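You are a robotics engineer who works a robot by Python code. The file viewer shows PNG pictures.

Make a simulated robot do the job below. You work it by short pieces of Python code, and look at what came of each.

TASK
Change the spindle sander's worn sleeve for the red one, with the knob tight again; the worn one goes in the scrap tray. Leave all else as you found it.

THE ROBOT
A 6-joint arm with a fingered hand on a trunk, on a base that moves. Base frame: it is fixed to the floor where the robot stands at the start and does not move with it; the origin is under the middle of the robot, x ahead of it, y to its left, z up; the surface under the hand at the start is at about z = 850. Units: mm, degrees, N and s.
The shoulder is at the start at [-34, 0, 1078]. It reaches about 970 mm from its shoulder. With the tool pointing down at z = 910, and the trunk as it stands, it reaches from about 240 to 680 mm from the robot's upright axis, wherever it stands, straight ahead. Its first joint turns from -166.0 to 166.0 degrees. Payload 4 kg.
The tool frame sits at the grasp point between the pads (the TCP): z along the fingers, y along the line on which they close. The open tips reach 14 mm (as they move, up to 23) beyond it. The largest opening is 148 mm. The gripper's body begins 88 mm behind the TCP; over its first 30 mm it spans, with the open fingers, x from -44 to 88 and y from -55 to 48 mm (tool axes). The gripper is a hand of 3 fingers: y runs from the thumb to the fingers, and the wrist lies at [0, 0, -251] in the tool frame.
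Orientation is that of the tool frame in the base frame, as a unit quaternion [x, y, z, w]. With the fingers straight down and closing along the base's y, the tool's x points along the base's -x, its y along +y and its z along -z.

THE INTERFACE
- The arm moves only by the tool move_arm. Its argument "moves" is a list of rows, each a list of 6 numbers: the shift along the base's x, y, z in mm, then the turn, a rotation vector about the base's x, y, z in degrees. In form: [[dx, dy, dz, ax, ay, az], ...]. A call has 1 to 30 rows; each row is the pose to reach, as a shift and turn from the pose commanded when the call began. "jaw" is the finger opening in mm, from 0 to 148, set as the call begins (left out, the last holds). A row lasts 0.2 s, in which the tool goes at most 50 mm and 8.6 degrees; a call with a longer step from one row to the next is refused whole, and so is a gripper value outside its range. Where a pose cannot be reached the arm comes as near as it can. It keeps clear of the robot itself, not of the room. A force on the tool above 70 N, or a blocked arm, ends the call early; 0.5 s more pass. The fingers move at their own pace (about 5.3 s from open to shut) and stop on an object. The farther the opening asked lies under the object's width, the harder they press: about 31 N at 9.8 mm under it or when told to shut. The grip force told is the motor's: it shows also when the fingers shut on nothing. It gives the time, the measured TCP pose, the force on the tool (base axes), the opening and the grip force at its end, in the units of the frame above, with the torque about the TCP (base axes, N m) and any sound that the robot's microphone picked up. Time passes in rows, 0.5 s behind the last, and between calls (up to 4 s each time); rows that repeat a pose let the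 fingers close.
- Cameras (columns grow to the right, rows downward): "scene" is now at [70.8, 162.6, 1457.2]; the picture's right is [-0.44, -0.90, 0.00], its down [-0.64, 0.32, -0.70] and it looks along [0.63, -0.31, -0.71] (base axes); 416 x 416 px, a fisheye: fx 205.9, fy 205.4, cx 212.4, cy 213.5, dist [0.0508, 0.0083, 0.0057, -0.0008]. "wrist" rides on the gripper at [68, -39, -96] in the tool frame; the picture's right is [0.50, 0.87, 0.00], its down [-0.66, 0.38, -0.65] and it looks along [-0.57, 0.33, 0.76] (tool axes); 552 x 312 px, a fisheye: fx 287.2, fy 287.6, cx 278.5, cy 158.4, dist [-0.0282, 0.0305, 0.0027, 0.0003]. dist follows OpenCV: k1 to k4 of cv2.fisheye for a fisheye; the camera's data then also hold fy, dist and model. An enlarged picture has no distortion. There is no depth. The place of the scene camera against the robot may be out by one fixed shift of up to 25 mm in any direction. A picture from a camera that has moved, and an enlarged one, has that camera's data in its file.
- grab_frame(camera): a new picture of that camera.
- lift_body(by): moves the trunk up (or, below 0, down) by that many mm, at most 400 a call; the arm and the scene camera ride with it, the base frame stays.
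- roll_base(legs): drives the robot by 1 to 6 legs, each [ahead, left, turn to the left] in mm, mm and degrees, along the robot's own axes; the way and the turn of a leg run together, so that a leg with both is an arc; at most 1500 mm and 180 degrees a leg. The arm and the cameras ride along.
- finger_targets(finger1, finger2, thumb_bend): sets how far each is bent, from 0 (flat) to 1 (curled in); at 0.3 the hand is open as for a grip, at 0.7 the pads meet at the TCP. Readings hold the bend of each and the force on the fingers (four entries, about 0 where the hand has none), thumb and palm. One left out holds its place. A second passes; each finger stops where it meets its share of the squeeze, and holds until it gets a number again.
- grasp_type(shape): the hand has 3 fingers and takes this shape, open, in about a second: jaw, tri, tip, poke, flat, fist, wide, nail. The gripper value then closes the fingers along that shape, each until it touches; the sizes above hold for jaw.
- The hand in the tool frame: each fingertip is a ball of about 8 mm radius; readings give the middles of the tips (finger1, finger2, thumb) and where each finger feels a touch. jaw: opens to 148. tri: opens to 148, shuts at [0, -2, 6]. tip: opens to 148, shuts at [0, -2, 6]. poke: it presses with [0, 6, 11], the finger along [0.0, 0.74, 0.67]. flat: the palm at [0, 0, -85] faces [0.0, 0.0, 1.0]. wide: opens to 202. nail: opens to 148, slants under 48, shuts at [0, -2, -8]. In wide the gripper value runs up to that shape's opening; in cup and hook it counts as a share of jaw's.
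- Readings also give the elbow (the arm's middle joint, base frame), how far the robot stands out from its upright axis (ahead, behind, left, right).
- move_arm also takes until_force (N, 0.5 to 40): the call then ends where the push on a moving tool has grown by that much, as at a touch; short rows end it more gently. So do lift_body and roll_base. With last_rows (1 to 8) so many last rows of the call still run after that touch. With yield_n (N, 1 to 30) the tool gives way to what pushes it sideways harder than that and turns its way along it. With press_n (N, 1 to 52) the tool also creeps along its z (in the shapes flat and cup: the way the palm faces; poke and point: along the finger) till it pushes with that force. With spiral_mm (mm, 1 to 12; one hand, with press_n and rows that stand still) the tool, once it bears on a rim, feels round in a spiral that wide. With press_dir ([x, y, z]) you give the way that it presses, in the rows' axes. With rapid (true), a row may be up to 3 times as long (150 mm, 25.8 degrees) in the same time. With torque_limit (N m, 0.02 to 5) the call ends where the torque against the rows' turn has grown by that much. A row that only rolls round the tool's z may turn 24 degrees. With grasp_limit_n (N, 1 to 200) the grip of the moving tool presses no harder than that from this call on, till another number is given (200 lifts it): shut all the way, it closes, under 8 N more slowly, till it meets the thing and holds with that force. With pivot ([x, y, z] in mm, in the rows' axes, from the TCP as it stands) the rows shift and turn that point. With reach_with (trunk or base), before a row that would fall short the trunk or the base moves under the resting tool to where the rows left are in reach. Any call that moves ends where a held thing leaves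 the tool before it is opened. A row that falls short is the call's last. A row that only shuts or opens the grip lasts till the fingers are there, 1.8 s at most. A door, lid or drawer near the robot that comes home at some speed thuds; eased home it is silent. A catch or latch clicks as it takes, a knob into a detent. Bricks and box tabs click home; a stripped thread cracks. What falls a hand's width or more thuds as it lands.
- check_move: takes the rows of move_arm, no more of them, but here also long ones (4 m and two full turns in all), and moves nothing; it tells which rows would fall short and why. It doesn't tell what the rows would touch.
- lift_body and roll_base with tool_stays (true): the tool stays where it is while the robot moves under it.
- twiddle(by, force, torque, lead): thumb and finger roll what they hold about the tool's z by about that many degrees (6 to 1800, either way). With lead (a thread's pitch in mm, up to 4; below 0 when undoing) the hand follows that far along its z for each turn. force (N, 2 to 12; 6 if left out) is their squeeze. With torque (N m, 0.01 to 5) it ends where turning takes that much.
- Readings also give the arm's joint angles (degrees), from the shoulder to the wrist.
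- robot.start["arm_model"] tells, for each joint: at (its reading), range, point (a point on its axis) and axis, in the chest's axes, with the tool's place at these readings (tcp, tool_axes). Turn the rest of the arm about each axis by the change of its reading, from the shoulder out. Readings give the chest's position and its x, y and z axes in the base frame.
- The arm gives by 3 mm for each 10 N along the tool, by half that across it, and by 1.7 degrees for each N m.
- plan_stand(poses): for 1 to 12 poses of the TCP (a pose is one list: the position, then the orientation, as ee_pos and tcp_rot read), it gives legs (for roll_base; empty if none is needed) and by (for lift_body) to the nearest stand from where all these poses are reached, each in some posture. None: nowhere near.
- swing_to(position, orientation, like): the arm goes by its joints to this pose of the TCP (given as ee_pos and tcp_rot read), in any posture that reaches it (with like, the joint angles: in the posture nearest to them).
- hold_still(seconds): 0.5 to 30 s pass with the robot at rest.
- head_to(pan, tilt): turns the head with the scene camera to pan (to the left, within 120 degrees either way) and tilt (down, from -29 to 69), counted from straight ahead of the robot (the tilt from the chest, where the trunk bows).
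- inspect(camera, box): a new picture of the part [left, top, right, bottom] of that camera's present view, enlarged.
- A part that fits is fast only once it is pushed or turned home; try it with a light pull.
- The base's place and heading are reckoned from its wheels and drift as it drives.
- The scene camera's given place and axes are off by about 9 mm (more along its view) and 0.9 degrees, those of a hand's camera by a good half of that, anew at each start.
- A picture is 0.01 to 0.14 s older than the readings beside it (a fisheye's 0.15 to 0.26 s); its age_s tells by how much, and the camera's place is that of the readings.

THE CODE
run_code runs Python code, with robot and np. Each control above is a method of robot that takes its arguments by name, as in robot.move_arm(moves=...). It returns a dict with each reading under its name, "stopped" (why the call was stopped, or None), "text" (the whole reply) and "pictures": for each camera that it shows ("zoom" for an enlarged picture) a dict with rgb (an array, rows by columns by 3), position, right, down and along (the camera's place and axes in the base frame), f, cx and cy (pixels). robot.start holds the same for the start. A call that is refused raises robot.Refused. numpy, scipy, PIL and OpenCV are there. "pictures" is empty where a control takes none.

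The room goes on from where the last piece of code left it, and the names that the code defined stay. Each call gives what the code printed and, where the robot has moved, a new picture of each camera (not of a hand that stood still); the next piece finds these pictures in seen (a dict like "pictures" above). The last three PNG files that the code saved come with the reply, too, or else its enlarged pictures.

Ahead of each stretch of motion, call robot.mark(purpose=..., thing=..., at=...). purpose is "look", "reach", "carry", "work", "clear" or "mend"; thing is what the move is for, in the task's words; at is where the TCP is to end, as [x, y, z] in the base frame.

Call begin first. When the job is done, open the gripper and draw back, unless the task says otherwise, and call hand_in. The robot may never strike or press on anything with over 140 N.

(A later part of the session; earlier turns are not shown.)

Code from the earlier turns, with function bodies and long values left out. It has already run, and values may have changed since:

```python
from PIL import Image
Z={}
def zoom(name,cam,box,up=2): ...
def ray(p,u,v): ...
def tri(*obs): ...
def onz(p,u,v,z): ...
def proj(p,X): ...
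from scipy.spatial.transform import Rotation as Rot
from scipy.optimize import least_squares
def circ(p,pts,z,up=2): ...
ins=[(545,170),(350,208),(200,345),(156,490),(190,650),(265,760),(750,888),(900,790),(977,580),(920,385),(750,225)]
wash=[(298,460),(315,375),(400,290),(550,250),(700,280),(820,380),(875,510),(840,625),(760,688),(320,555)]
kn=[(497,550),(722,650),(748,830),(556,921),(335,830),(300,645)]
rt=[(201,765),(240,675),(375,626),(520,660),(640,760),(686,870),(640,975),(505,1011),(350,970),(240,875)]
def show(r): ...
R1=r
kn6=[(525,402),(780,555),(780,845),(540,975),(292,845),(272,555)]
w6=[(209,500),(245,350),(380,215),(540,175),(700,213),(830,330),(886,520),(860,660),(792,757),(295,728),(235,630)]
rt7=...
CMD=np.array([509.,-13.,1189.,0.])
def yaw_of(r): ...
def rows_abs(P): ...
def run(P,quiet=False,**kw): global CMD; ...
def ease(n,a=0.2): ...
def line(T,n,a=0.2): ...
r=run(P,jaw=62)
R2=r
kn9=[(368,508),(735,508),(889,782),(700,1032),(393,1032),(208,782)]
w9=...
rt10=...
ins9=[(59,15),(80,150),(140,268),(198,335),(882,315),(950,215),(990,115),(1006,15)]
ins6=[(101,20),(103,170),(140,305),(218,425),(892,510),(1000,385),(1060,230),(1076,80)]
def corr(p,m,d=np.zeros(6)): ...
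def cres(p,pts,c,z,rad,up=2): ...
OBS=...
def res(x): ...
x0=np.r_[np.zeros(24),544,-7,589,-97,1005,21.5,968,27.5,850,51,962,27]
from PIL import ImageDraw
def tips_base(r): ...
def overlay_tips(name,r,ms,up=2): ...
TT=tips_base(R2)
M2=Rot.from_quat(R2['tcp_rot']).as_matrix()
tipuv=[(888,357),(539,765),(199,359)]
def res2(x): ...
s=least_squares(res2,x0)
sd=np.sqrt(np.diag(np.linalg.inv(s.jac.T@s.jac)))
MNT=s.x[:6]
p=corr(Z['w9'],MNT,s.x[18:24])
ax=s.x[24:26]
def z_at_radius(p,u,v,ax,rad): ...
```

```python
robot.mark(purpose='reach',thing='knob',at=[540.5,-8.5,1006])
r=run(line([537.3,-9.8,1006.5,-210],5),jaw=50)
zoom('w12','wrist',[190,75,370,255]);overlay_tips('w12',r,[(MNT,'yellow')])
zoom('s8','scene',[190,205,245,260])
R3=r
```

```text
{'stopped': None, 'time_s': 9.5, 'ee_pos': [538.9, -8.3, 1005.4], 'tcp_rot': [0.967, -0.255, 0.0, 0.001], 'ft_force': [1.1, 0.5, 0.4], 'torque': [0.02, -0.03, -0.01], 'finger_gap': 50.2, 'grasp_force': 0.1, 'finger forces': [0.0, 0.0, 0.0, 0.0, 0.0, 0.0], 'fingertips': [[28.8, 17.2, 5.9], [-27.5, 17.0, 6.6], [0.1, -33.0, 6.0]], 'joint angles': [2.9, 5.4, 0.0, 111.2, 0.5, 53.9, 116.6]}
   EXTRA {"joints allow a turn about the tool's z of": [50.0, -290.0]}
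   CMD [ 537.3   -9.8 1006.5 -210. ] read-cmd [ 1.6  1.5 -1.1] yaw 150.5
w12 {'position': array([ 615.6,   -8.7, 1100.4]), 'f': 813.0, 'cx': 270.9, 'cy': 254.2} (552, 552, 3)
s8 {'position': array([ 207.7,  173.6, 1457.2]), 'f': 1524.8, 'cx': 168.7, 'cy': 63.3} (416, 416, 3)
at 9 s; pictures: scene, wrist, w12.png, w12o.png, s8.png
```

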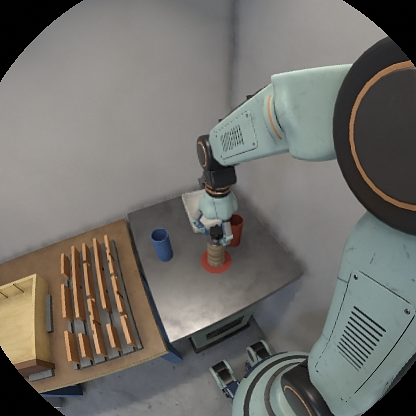

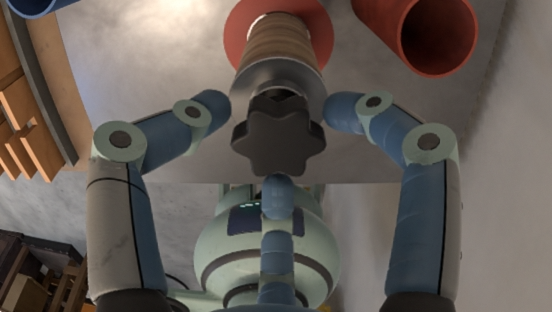

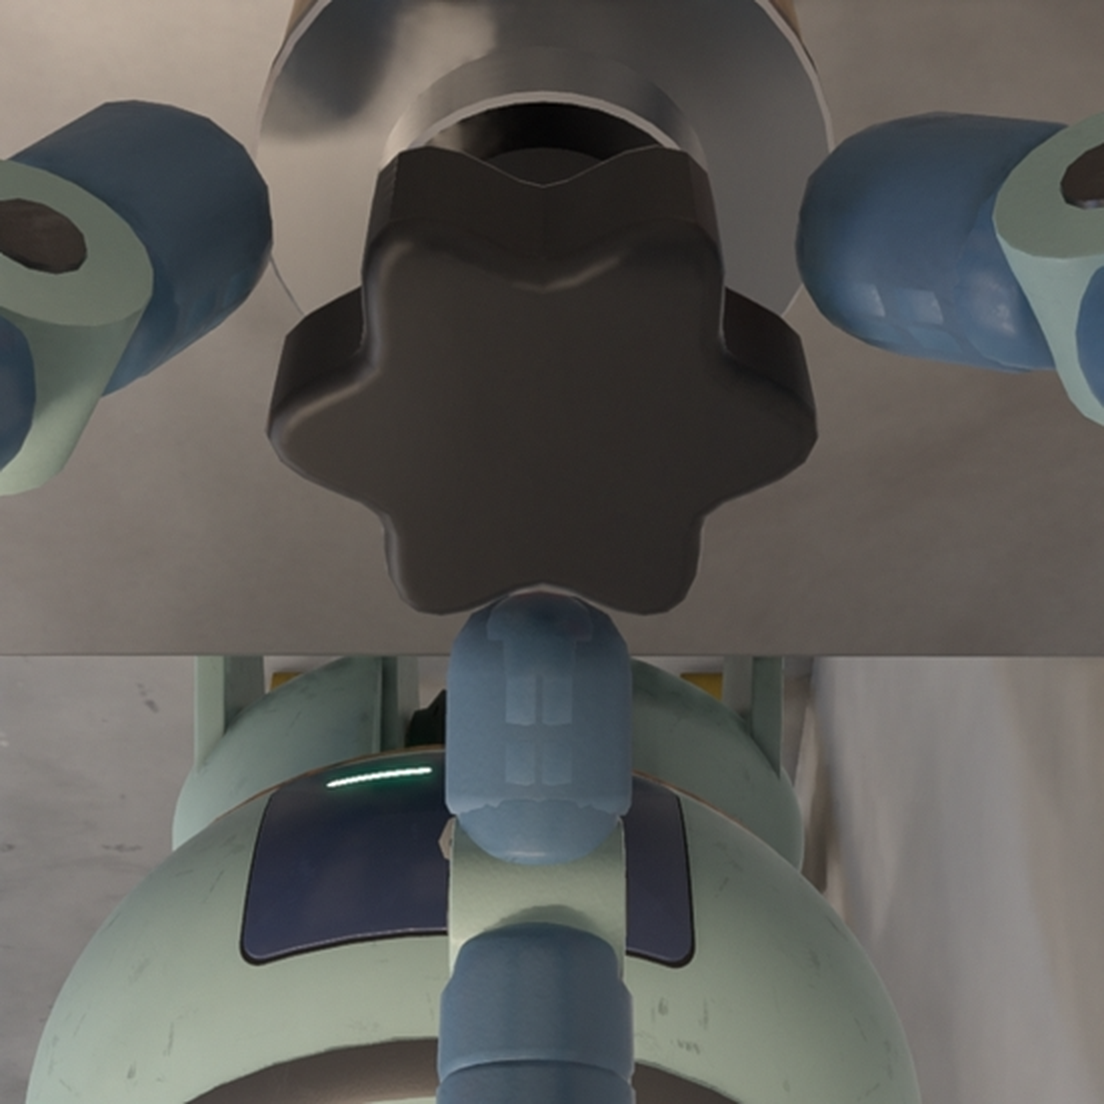

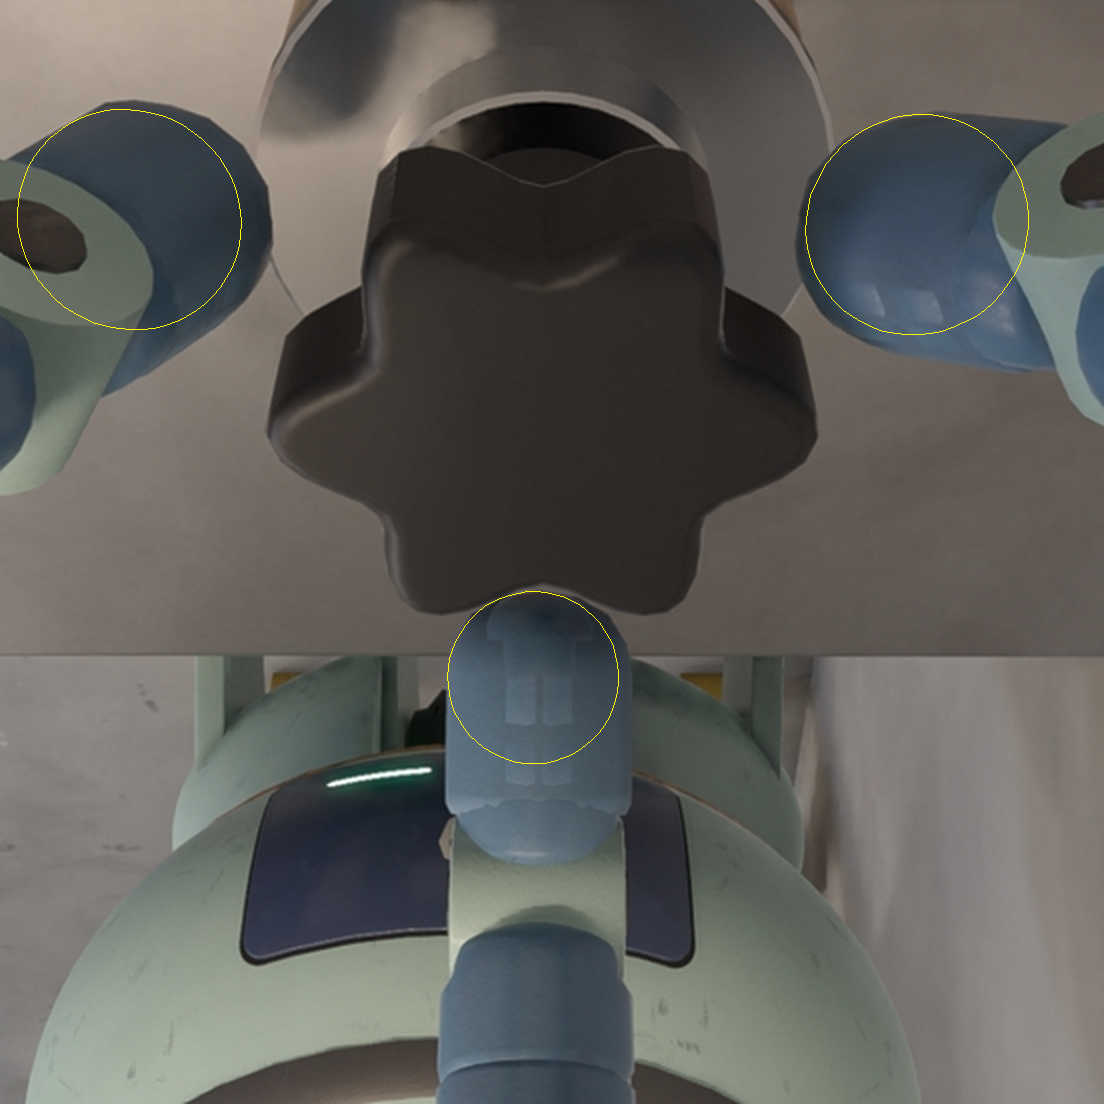

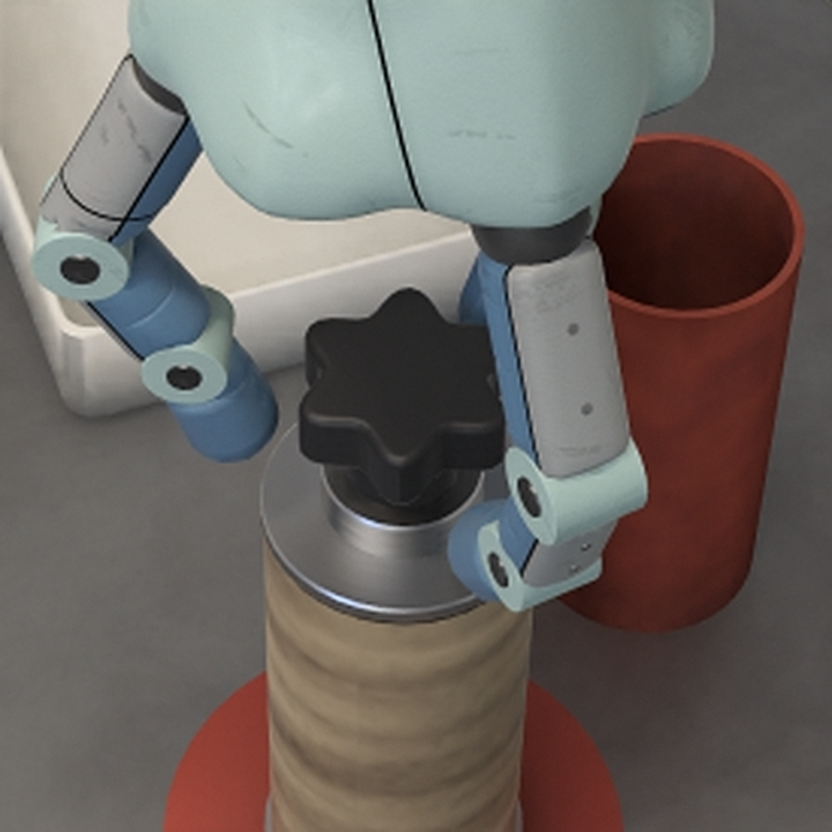

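```python
# camera in the tool frame, averaged over the readings so far
acc=[]
for rr_,p in ((robot.start,Z['w2']),(R1,Z['w6']),(R2,Z['w9']),(R3,Z['w12'])):
    M=Rot.from_quat(rr_['tcp_rot']).as_matrix();acc.append(np.stack([(p['position']-np.array(rr_['ee_pos']))@M,p['right']@M,p['down']@M,p['along']@M]))
print(np.mean(acc,0))
c30,s30=np.cos(np.pi/6),.5;sa,ca=0.6545,0.7561
CT=dict(position=np.array([78.4*c30,-78.4*s30,-96.]),right=np.array([s30,c30,0]),down=np.array([-ca*c30,ca*s30,-sa]),along=np.array([-sa*c30,sa*s30,ca]))
def relcam(p,yaw,pos=(0,0,0)):
    "camera with the TCP at pos, tool straight down, given yaw"
    M=Rot.from_euler('z',yaw,degrees=True).as_matrix()@np.diag([-1.,1,-1]);q=dict(p)
    for k in CT:q[k]=M@CT[k]
    q['position']=q['position']+np.array(pos);return corr(q,MNT)
def fitR(p,pts,rad,z0,up=2):
    c0=circ(p,pts,z0,up)[0]
    s=least_squares(lambda x:cres(p,pts,x[:2],x[2],rad,up),[c0[0],c0[1],z0]);return s.x.round(2),np.abs(s.fun).max().round(2)
kn12=[(385,230),(698,230),(818,432),(668,608),(416,608),(268,432)]
print('knob',fitR(relcam(Z['w12'],-210),kn12,21.6,0),'before',fitR(relcam(Z['w9'],-210),kn9,21.6,-45))
print('washer',fitR(relcam(Z['w12'],-210),[(322,5),(275,75),(257,160),(272,255),(303,313),(787,312),(832,140),(812,65),(772,3)],27.6,-38),fitR(relcam(Z['w9'],-210),w9,27.6,-80))
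```

```text
[[ 67.5369775  -38.4329079  -95.87006266]
 [  0.49910161   0.86653803  -0.00045986]
 [ -0.65545521   0.37719987  -0.65430343]
 [ -0.56681751   0.3268962    0.75622186]]
knob (array([ 1.35, -0.7 , -0.95]), np.float64(0.07)) before (array([ -6.47,  -3.25, -44.07]), np.float64(0.15))
washer (array([  1.52,  -0.88, -37.78]), np.float64(0.22)) (array([ -6.4 ,  -3.08, -81.23]), np.float64(0.16))
at 9 s; pictures: none, as the robot has not moved
```

```python
AX=np.array([538.6,-10.5])
robot.mark(purpose='reach',thing='knob',at=[540,-9,1006])
r=run([[*AX,1006.5,-210]]*5,jaw=20)
print(r['text'])
```

```text
{'stopped': None, 'time_s': 10.6, 'ee_pos': [539.4, -9.9, 1004.4], 'tcp_rot': [0.967, -0.255, 0.0, 0.001], 'ft_force': [1.2, 1.3, 0.1], 'torque': [0.01, -0.01, 0.0], 'finger_gap': 34.9, 'grasp_force': 31.3, 'finger forces': [28.2, 26.7, 0.0, 0.0, 30.9, 0.0], 'fingertips': [[20.8, 11.6, 5.1], [-19.2, 11.4, 6.0], [0.2, -24.4, 5.3]], 'joint angles': [3.0, 5.8, 0.0, 110.9, 0.5, 53.8, 116.5]}
   EXTRA {'mean force': [1.25, 1.87, 0.14], 'touch': [[16.4, 10.5, 5.1], [-14.8, 8.7, 4.8], [0.3, -19.2, 4.4]], "joints allow a turn about the tool's z of": [50.0, -290.0]}
   CMD [ 538.6  -10.5 1006.5 -210. ] read-cmd [ 0.8  0.6 -2.1] yaw 150.5
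time_s: 10.6
ee_pos: [539.4, -9.9, 1004.4]
tcp_rot: [0.967, -0.255, 0.0, 0.001]
ft_force: [1.2, 1.3, 0.1]
mean force: [1.25, 1.87, 0.14]
torque: [0.01, -0.01, 0.0]
finger_gap: 34.9
grasp_force: 31.3
shape: jaw
bend: [0.62, 0.63, 0.6]
finger forces: [28.2, 26.7, 0.0, 0.0, 30.9, 0.0]
fingertips: [[20.8, 11.6, 5.1], [-19.2, 11.4, 6.0], [0.2, -24.4, 5.3]]
touch: [[16.4, 10.5, 5.1], [-14.8, 8.7, 4.8], [0.3, -19.2, 4.4]]
joint angles: [3.0, 5.8, 0.0, 110.9, 0.5, 53.8, 116.5]
elbow: [239.4, 4.7, 1429.2]
joints allow a turn about the tool's z of: [50.0, -290.0]
trunk travel left (down, up): [-230.0, 87.0]
robot x, y, heading: [133.4, 14.2, 0.2]
stands out: [511.0, 301.0, 359.0, 260.0]
chest position: [74.9, 11.0, 1082.8]
chest axes: [[0.9861, 0.0024, -0.1664], [-0.0025, 1.0, -0.0002], [0.1664, 0.0007, 0.9861]]
head pan, tilt: [-26.2, 45.6]
at 11 s; pictures: scene, wrist
```

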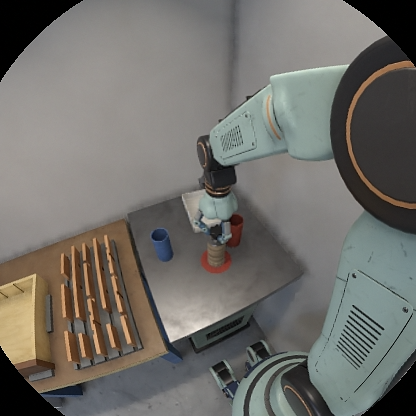

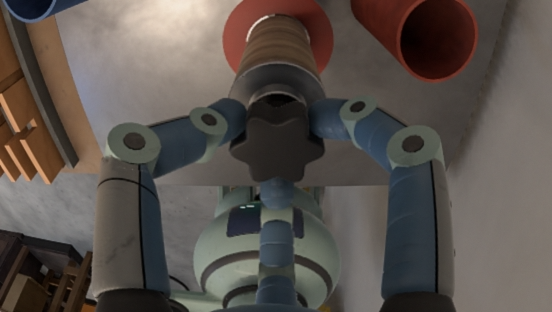

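```python
robot.mark(purpose='work',thing='knob',at=[540,-9,1006])
r=run([[*AX,1006.5,-210+a] for a in (3,7,12,18,25,33,42,52,60)],torque_limit=1.2)
zoom('w13','wrist',[190,0,370,200]);zoom('s9','scene',[190,215,245,270]);
```

```text
{'stopped': None, 'time_s': 12.9, 'ee_pos': [539.1, -9.1, 1004.9], 'tcp_rot': [0.965, 0.261, -0.001, 0.0], 'ft_force': [1.8, -3.1, -0.8], 'torque': [-0.02, -0.03, -0.03], 'finger_gap': 35.4, 'grasp_force': 30.7, 'finger forces': [27.3, 26.0, 0.0, 0.0, 26.3, 0.0], 'fingertips': [[21.2, 13.2, 4.9], [-19.2, 11.4, 6.0], [0.2, -24.4, 5.3]], 'joint angles': [2.9, 5.9, 0.0, 110.7, 0.4, 54.0, 56.8]}
   EXTRA {'touch': [[16.5, 10.8, 4.6], [-15.4, 8.7, 4.7], [0.0, -19.2, 4.7]], "joints allow a turn about the tool's z of": [110.0, -230.0]}
   CMD [ 538.6  -10.5 1006.5 -150. ] read-cmd [ 0.5  1.4 -1.6] yaw -149.7
w13 {'position': array([ 579.6,   58.4, 1100.4]), 'f': 693.0, 'cx': 271.3, 'cy': 446.9} (552, 552, 3)
s9 {'position': array([ 208.1,  173. , 1457.2]), 'f': 1508.3, 'cx': 168.7, 'cy': -11.0} (416, 416, 3)
at 13 s; pictures: scene, wrist, w13.png, s9.png
```

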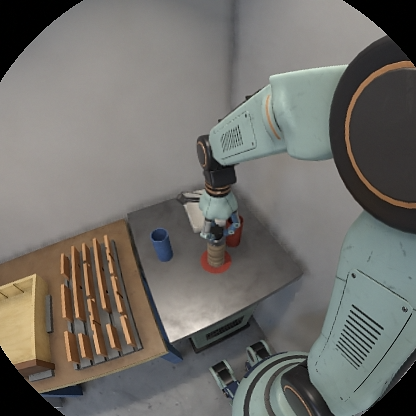

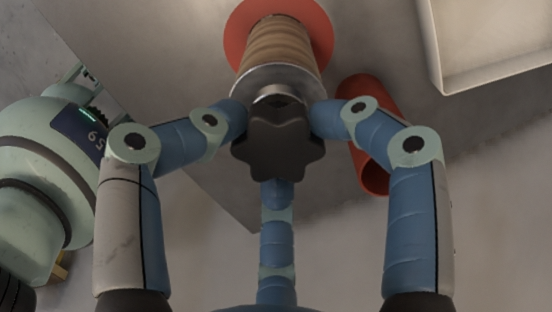

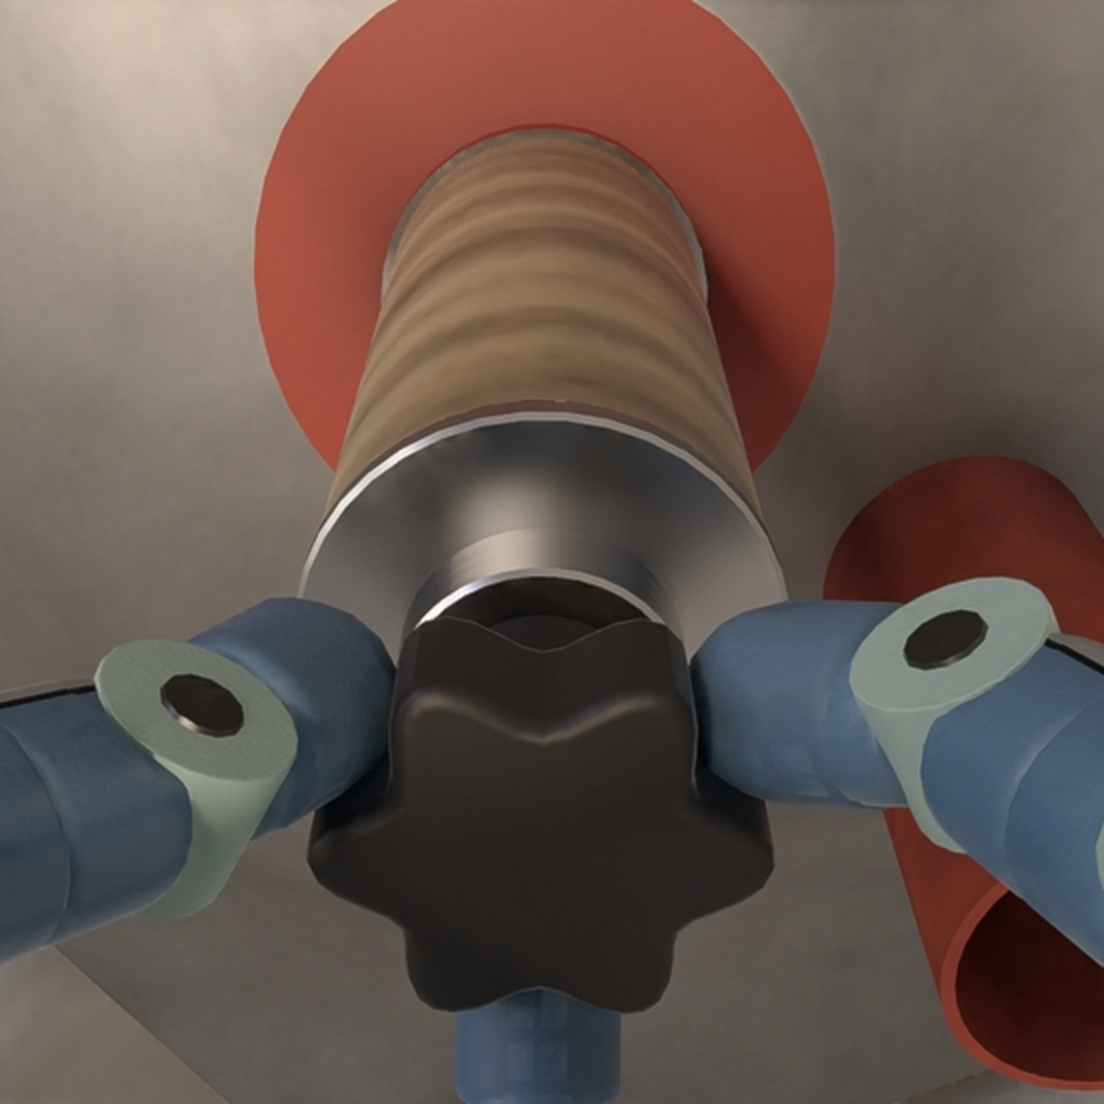

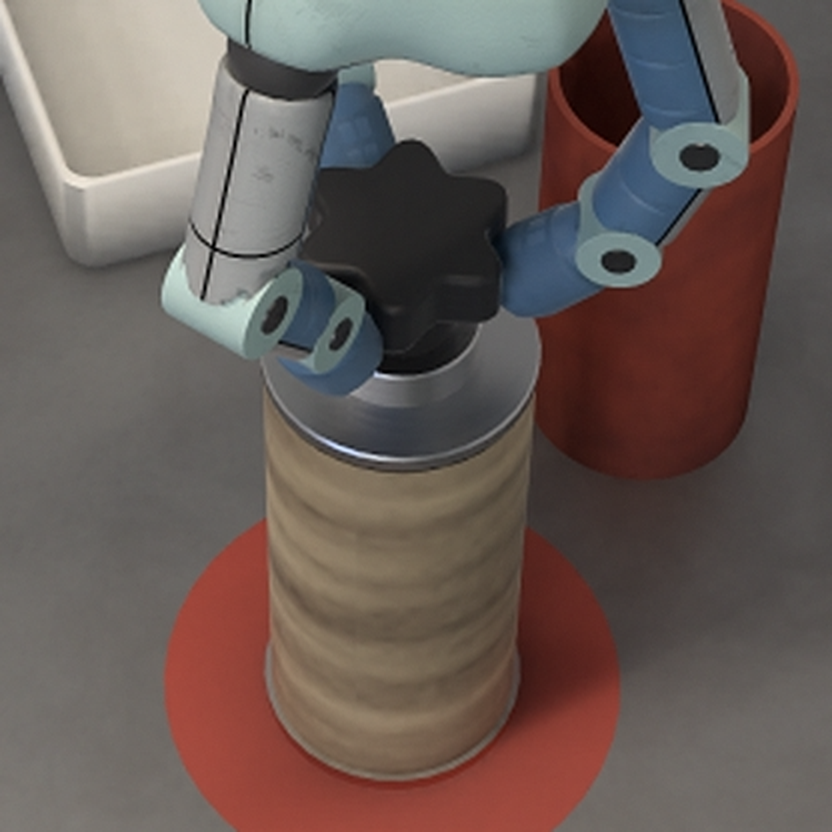

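```python
robot.mark(purpose='work',thing='knob',at=[540,-9,1008])
try:
    r=run(line([*AX,1008.5,60],11,0.15),torque_limit=1.0)
except robot.Refused as e: print('refused',e)
zoom('w14','wrist',[190,0,370,200]);zoom('s10','scene',[190,215,245,270]);
```

```text
{'stopped': None, 'time_s': 15.5, 'ee_pos': [542.2, -7.9, 1004.8], 'tcp_rot': [-0.502, 0.865, 0.002, 0.001], 'ft_force': [3.8, 3.8, -3.0], 'torque': [0.0, -0.05, -0.01], 'finger_gap': 35.4, 'grasp_force': 30.7, 'finger forces': [25.9, 25.1, 0.1, 0.0, 31.0, 0.1], 'fingertips': [[20.4, 12.5, 5.1], [-19.8, 11.3, 5.0], [0.2, -24.4, 5.3]], 'joint angles': [3.0, 5.8, 0.0, 110.6, 1.0, 54.1, -153.8]}
   EXTRA {'touch': [[16.9, 9.7, 5.7], [-15.6, 8.6, 4.5], [-0.9, -20.1, 5.0]], "joints allow a turn about the tool's z of": [320.0, -20.0]}
   CMD [ 538.6  -10.5 1008.5   60. ] read-cmd [ 3.6  2.6 -3.7] yaw 60.3
w14 {'position': array([ 541.7,  -85.9, 1100.2]), 'f': 693.0, 'cx': 271.3, 'cy': 446.9} (552, 552, 3)
s10 {'position': array([ 208.8,  174. , 1457.1]), 'f': 1508.3, 'cx': 168.7, 'cy': -11.0} (416, 416, 3)
at 15 s; pictures: scene, wrist, w14.png, s10.png
```

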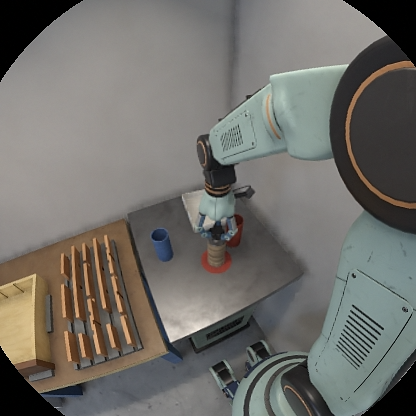

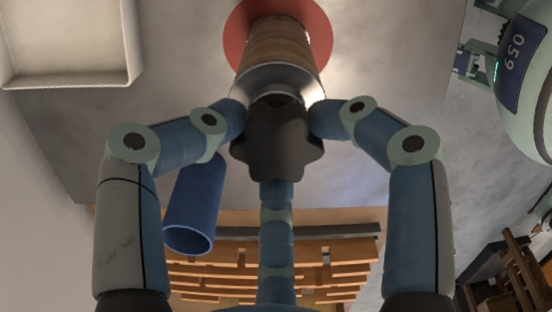

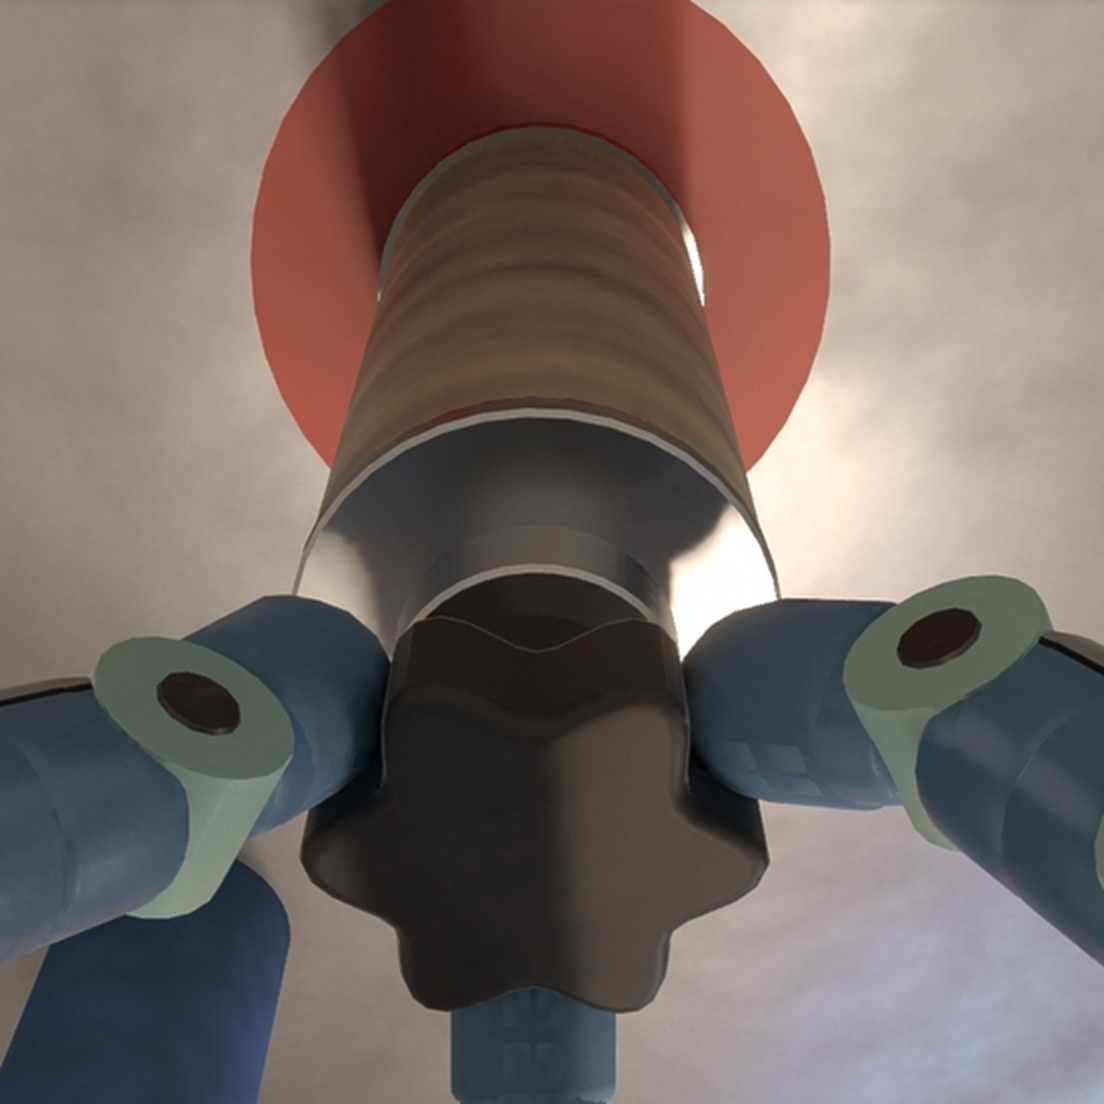

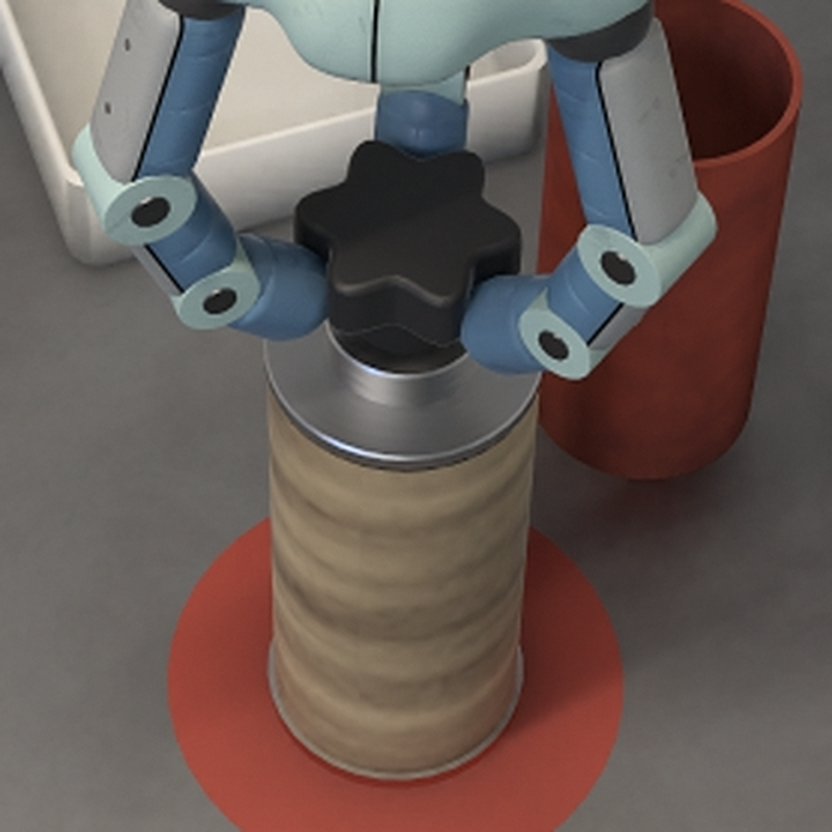

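```python
AX=np.array([539.1,-10.3]); TURNED=270; PITCH=1.5
def zk(t): return 1006.5+PITCH*t/360
def brief(r): print(r['stopped'],r['time_s'],'pos',r['ee_pos'],'F',r.get('mean force',r['ft_force']),'T',r['torque'],'gap',r['finger_gap'],r['finger forces'],'CMD',CMD.round(1),{k:v for k,v in r.items() if 'sound' in k or 'hear' in k})
def undo_stroke():
    global TURNED
    robot.mark(purpose='work',thing='knob',at=[540,-9,float(zk(TURNED))])
    r=run([[*AX,zk(TURNED),CMD[3]]],jaw=52,quiet=True);brief(r)
    assert r['finger_gap']>48
    r=run(line([*AX,zk(TURNED),-240],15,0.13),quiet=True);brief(r)
    assert not r['stopped']
    r=run([CMD.copy()],jaw=20,quiet=True);brief(r)
    assert r['finger_gap']<38
    TURNED+=300
    r=run(line([*AX,zk(TURNED)+1.6,60],15,0.13),torque_limit=1.0,quiet=True);brief(r)
    return r
r=undo_stroke()
zoom('w15','wrist',[190,0,370,200]);zoom('s11','scene',[190,215,245,270]);
```

```text
None 16.1 pos [539.4, -8.4, 1007.0] F [0.8, 1.0, -1.3] T [0.0, -0.02, -0.02] gap 40.2 [0.1, 0.5, 0.1, 0.1, 0.1, 0.0] CMD [ 539.1  -10.3 1007.6   60. ] {}
Traceback (most recent call last):
  File "code20", line 17, in <module>
    r=undo_stroke()
  File "code20", line 9, in undo_stroke
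    assert r['finger_gap']>48
           ^^^^^^^^^^^^^^^^^^
AssertionError
at 16 s; pictures: scene, wrist
```

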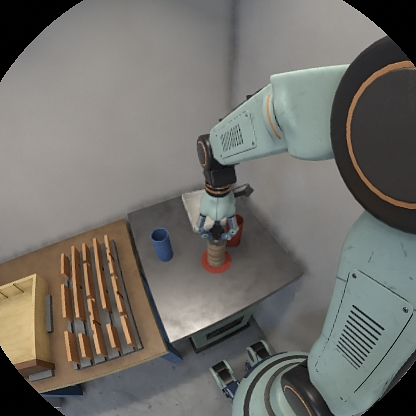

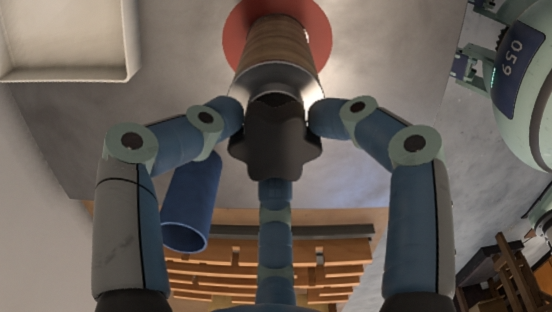

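```python
def undo_stroke():
    global TURNED
    robot.mark(purpose='work',thing='knob',at=[540,-9,float(zk(TURNED))])
    r=run([CMD.copy()],jaw=52,quiet=True);brief(r)
    assert r['finger_gap']>48
    r=run(line([*AX,zk(TURNED),-240],15,0.13),quiet=True);brief(r)
    assert not r['stopped']
    r=run([CMD.copy()],jaw=20,quiet=True);brief(r)
    assert r['finger_gap']<38
    TURNED+=300
    r=run(line([*AX,zk(TURNED)+1.6,60],15,0.13),torque_limit=1.0,quiet=True);brief(r)
    return r
r=undo_stroke()
zoom('w15','wrist',[190,0,370,200]);zoom('s11','scene',[190,215,245,270]);
```

```text
None 16.5 pos [539.3, -8.5, 1007.1] F [-0.11, 0.07, -0.14] T [0.01, 0.01, -0.02] gap 53.1 [0.0, 0.0, 0.0, 0.0, 0.0, 0.0] CMD [ 539.1  -10.3 1007.6   60. ] {}
None 19.8 pos [541.0, -9.0, 1006.9] F [-0.1, 0.5, -0.3] T [0.03, -0.01, -0.01] gap 53.0 [0.0, 0.0, 0.1, 0.0, 0.0, 0.0] CMD [ 539.1  -10.3 1007.6 -240. ] {}
None 21.1 pos [541.3, -9.2, 1007.8] F [1.69, 0.72, 0.18] T [0.01, -0.01, 0.02] gap 36.3 [25.7, 24.7, 0.0, 0.1, 29.0, 0.0] CMD [ 539.1  -10.3 1007.6 -240. ] {}
None 24.6 pos [541.5, -9.0, 1009.6] F [0.5, 2.4, -4.9] T [0.03, -0.05, -0.01] gap 36.3 [26.7, 25.5, 0.1, 0.1, 28.9, 0.0] CMD [ 539.1  -10.3 1010.5   60. ] {}
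w15 {'position': array([ 541.9,  -87.7, 1103.6]), 'f': 693.0, 'cx': 271.3, 'cy': 446.9} (552, 552, 3)
s11 {'position': array([ 208.2,  173.6, 1457.2]), 'f': 1508.3, 'cx': 168.7, 'cy': -11.0} (416, 416, 3)
at 25 s; pictures: scene, wrist, w15.png, s11.png
```

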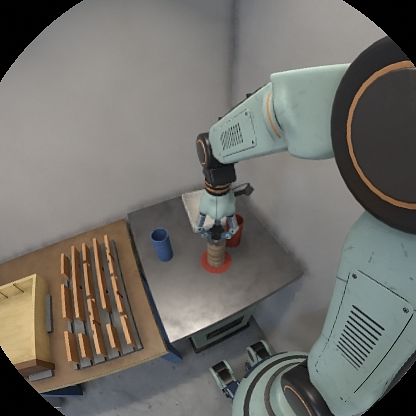

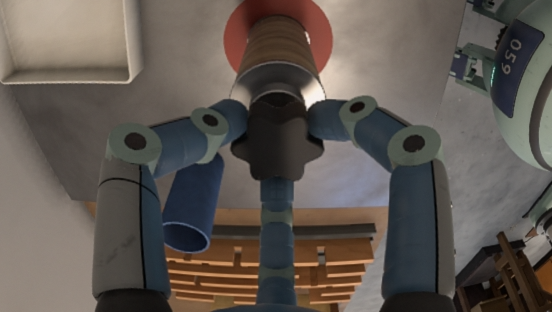

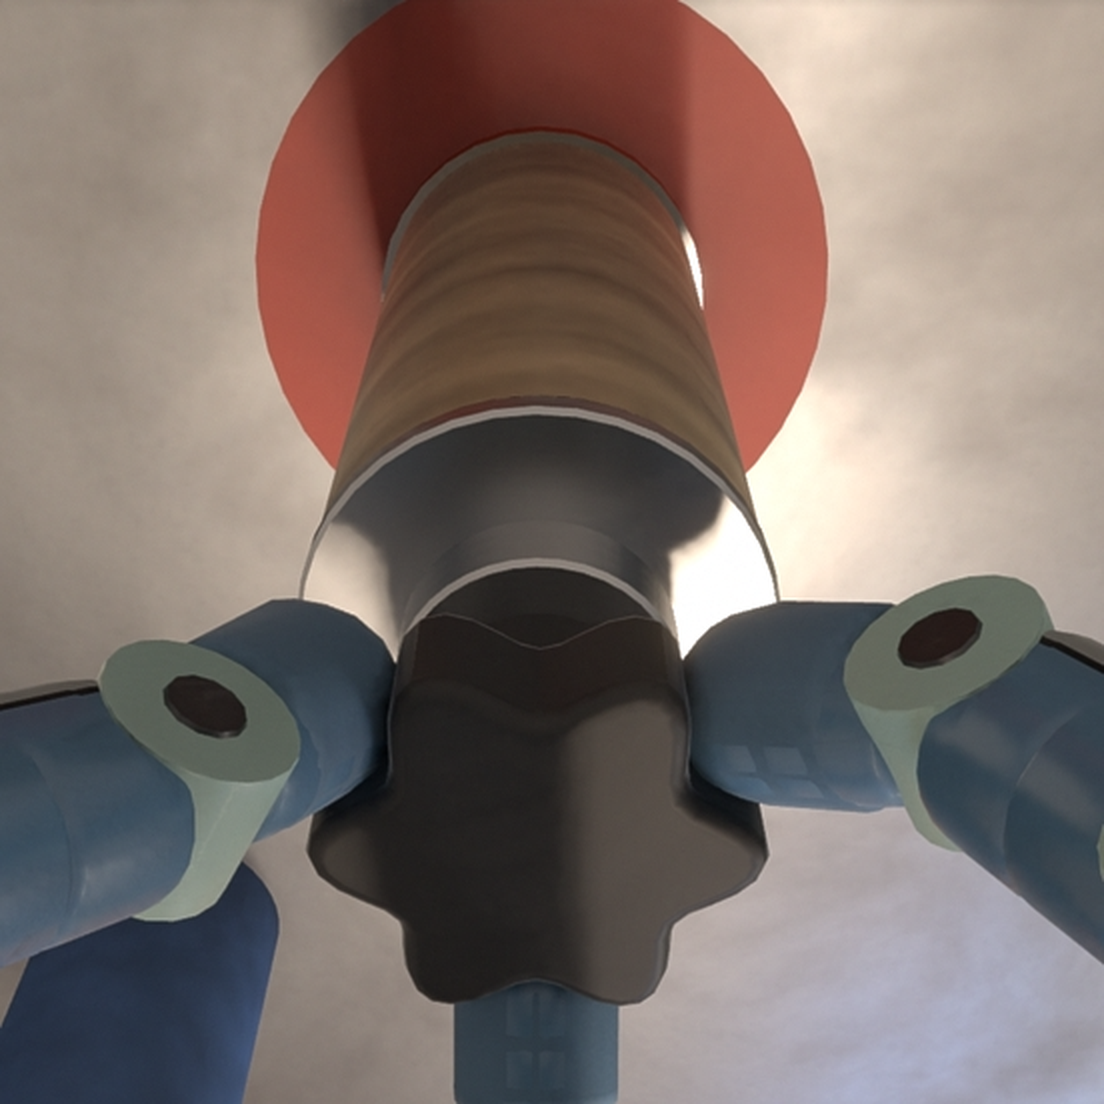

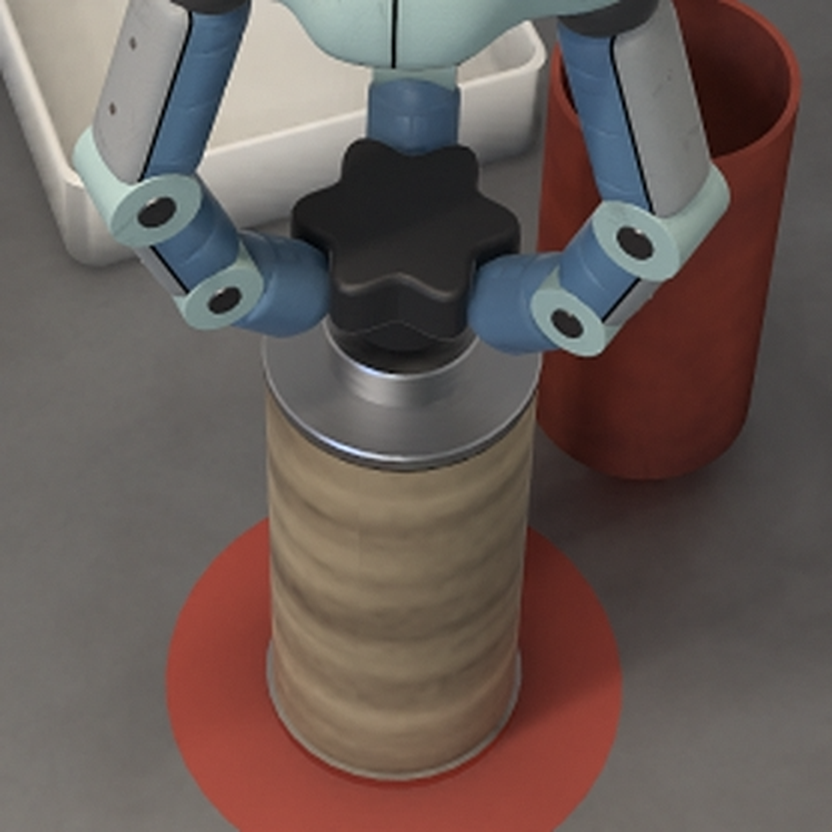

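```python
def zk(t): return 1005.8+PITCH*t/360
AX=np.array([539.3,-10.1])
for i in range(3):
    r=undo_stroke(); print('turned',TURNED)
    if r['stopped'] or r['ft_force'][2]>-2.5: break
zoom('w16','wrist',[190,0,370,200]);zoom('s12','scene',[190,215,245,270]);
```

```text
None 26.0 pos [541.6, -9.1, 1009.7] F [0.0, 0.35, -0.34] T [0.04, 0.02, 0.0] gap 53.1 [0.0, 0.0, 0.0, 0.1, 0.0, 0.0] CMD [ 539.1  -10.3 1010.5   60. ] {}
None 29.3 pos [540.2, -10.5, 1008.1] F [0.3, 0.2, 0.3] T [0.0, 0.03, -0.02] gap 53.6 [0.0, 0.1, 0.0, 0.0, 0.1, 0.0] CMD [ 539.3  -10.1 1008.2 -240. ] {}
None 31.0 pos [542.1, -9.0, 1008.0] F [0.6, 0.22, -0.22] T [-0.01, -0.04, 0.0] gap 36.2 [26.1, 25.7, 0.0, 0.1, 29.0, 0.0] CMD [ 539.3  -10.1 1008.2 -240. ] {}
None 34.5 pos [540.5, -8.9, 1008.6] F [2.0, 2.1, -7.1] T [0.03, 0.0, -0.05] gap 36.5 [24.8, 27.3, 0.0, 0.0, 28.3, 0.0] CMD [ 539.3  -10.1 1011.    60. ] {}
turned 870
None 36.7 pos [541.3, -7.0, 1008.3] F [0.51, -0.12, -0.07] T [0.02, -0.01, 0.0] gap 51.7 [0.0, 0.0, 0.0, 0.1, 0.1, 0.0] CMD [ 539.3  -10.1 1011.    60. ] {}
None 40.2 pos [540.6, -8.8, 1009.8] F [-0.4, 0.8, -0.2] T [-0.03, 0.02, 0.02] gap 51.7 [0.0, 0.0, 0.1, 0.1, 0.0, 0.1] CMD [ 539.3  -10.1 1009.4 -240. ] {}
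None 41.3 pos [543.1, -8.5, 1008.5] F [0.85, 0.38, 0.16] T [0.03, 0.01, -0.05] gap 34.7 [26.6, 26.7, 0.0, 0.0, 29.4, 0.0] CMD [ 539.3  -10.1 1009.4 -240. ] {}
None 44.7 pos [540.6, -9.1, 1009.2] F [4.4, 0.1, -4.3] T [0.02, -0.07, -0.04] gap 34.8 [24.8, 26.5, 0.0, 0.0, 30.3, 0.0] CMD [ 539.3  -10.1 1012.3   60. ] {}
turned 1170
None 46.5 pos [540.8, -8.9, 1008.7] F [0.25, 0.04, 0.27] T [-0.01, -0.01, -0.02] gap 53.5 [0.1, 0.0, 0.1, 0.1, 0.0, 0.1] CMD [ 539.3  -10.1 1012.3   60. ] {}
None 50.0 pos [540.0, -9.6, 1010.5] F [-0.4, 0.7, 0.3] T [0.02, 0.0, 0.0] gap 53.6 [0.0, 0.0, 0.0, 0.0, 0.0, 0.1] CMD [ 539.3  -10.1 1010.7 -240. ] {}
None 51.6 pos [540.0, -9.4, 1008.7] F [0.72, 0.43, -0.18] T [-0.01, -0.03, -0.01] gap 36.5 [25.6, 25.8, 0.1, 0.0, 28.7, 0.0] CMD [ 539.3  -10.1 1010.7 -240. ] {}
None 55.6 pos [541.7, -9.5, 1011.0] F [0.1, 0.9, -0.4] T [-0.02, -0.01, -0.03] gap 37.3 [27.6, 26.5, 0.1, 0.0, 29.1, 0.0] CMD [ 539.3  -10.1 1013.5   60. ] {}
turned 1470
w16 {'position': array([ 541.1,  -88.8, 1106.9]), 'f': 693.0, 'cx': 271.3, 'cy': 446.9} (552, 552, 3)
s12 {'position': array([ 207.7,  173.6, 1457.2]), 'f': 1508.3, 'cx': 168.7, 'cy': -11.0} (416, 416, 3)
at 56 s; pictures: scene, wrist, w16.png, s12.png
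```

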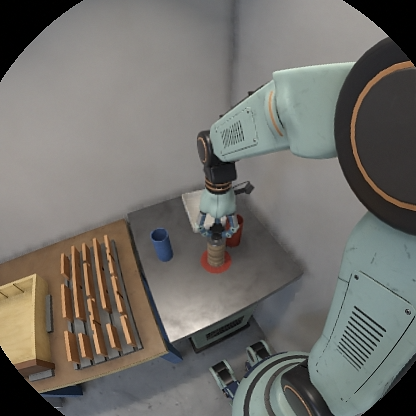

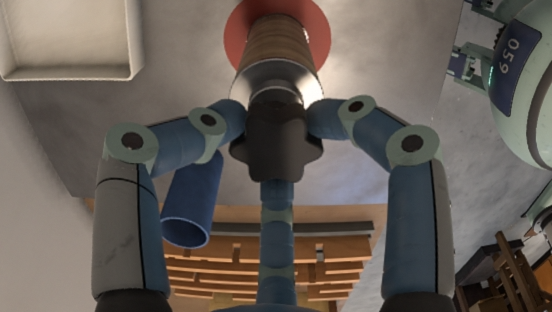

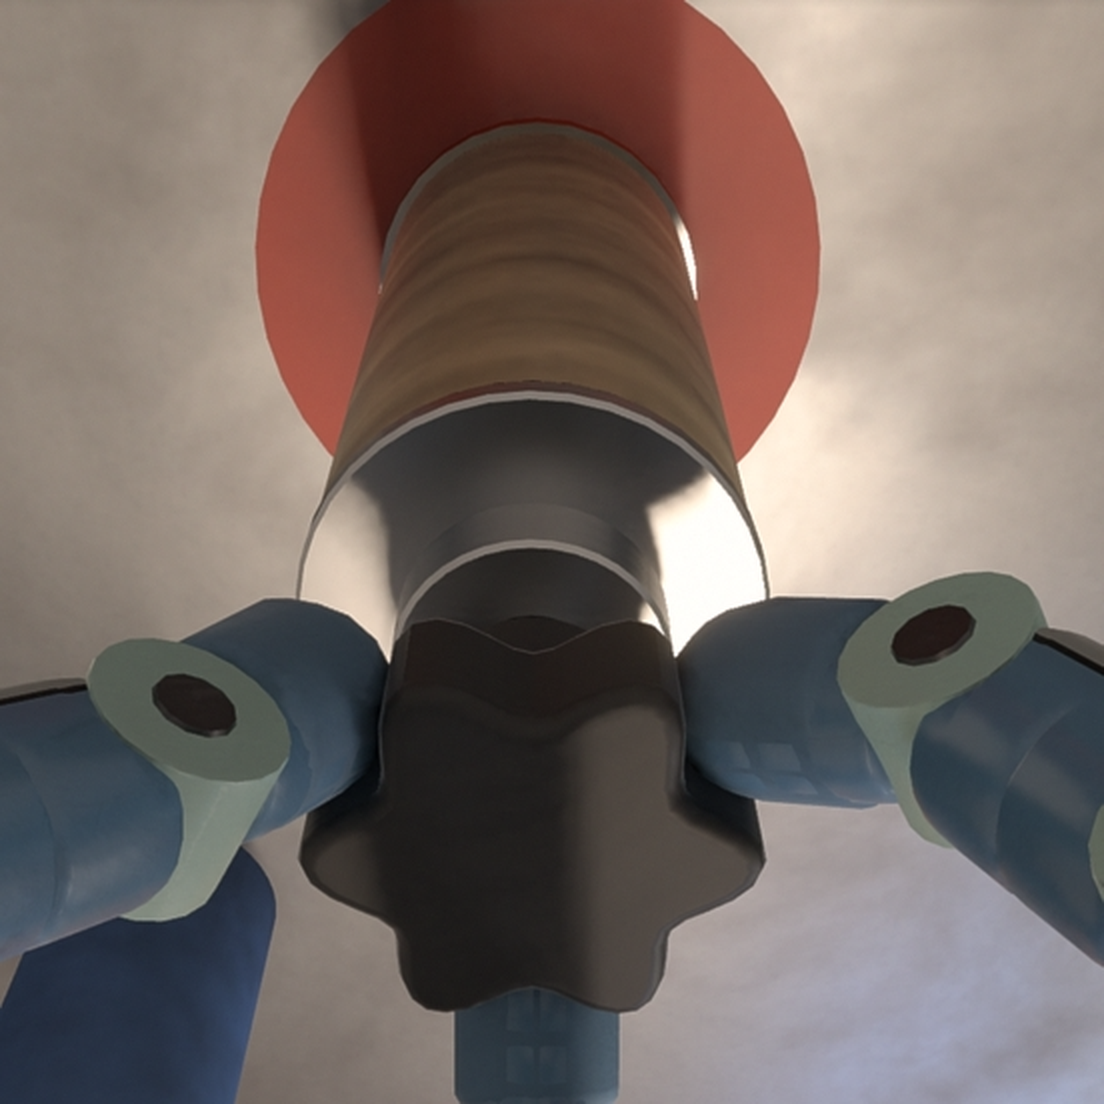

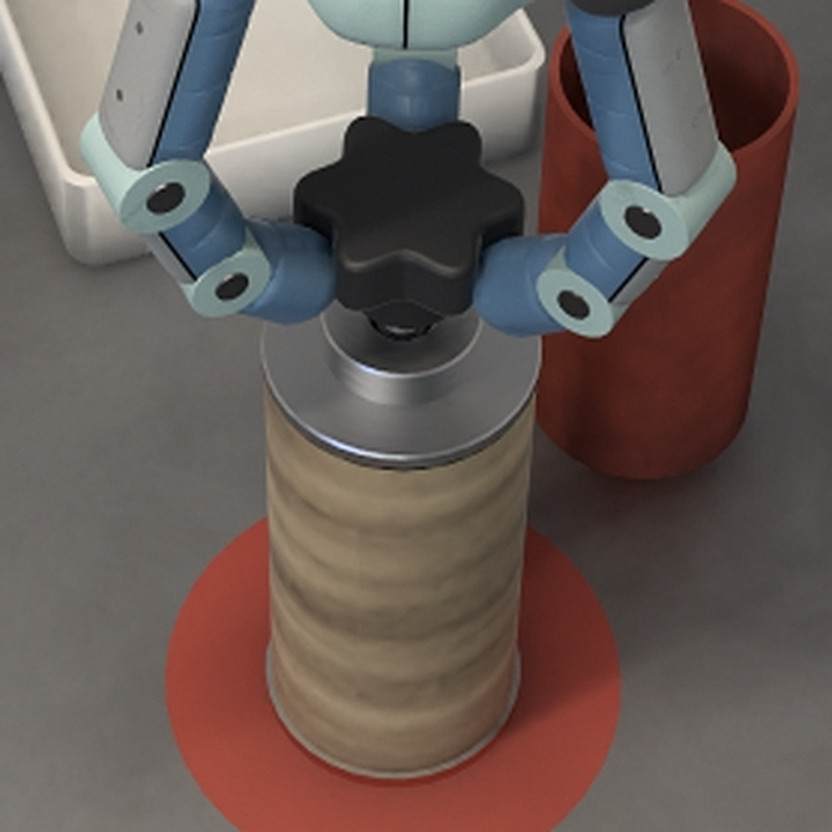

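```python
robot.mark(purpose='carry',thing='knob',at=[540,-9,1045])
r=run(line([*AX,1046,60],7,0.25),until_force=8)
zoom('w17','wrist',[190,0,370,200]);zoom('s13','scene',[190,205,245,260]);
```

```text
{'stopped': 'stopped in row 6: the held thing left the tool; the commanded pose is now the measured one', 'time_s': 57.3, 'ee_pos': [539.7, -9.8, 1042.0], 'tcp_rot': [-0.501, 0.865, 0.003, 0.001], 'ft_force': [-0.1, -0.5, -1.2], 'torque': [0.02, -0.01, 0.01], 'finger_gap': 9.9, 'grasp_force': 0.0, 'finger forces': [0.0, 0.0, 0.1, 0.0, 0.1, 0.1], 'fingertips': [[14.0, 6.7, 4.6], [-13.3, 8.1, 5.4], [0.0, -16.9, 5.3]], 'joint angles': [3.3, 3.2, 0.0, 107.5, 1.0, 59.8, -153.8]}
   EXTRA {"joints allow a turn about the tool's z of": [320.0, -10.0], 'heard': 'thud', 'stopped in row 6': 'the held thing left the tool; the commanded pose is now the measured one'}
   CMD [ 539.7   -9.8 1042.    60.2] read-cmd [0. 0. 0.] yaw 60.2
w17 {'position': array([ 540.6,  -88. , 1138.7]), 'f': 693.0, 'cx': 271.3, 'cy': 446.9} (552, 552, 3)
s13 {'position': array([ 207.6,  173.6, 1457.2]), 'f': 1524.8, 'cx': 168.7, 'cy': 63.3} (416, 416, 3)
at 57 s; pictures: scene, wrist, w17.png, s13.png
```

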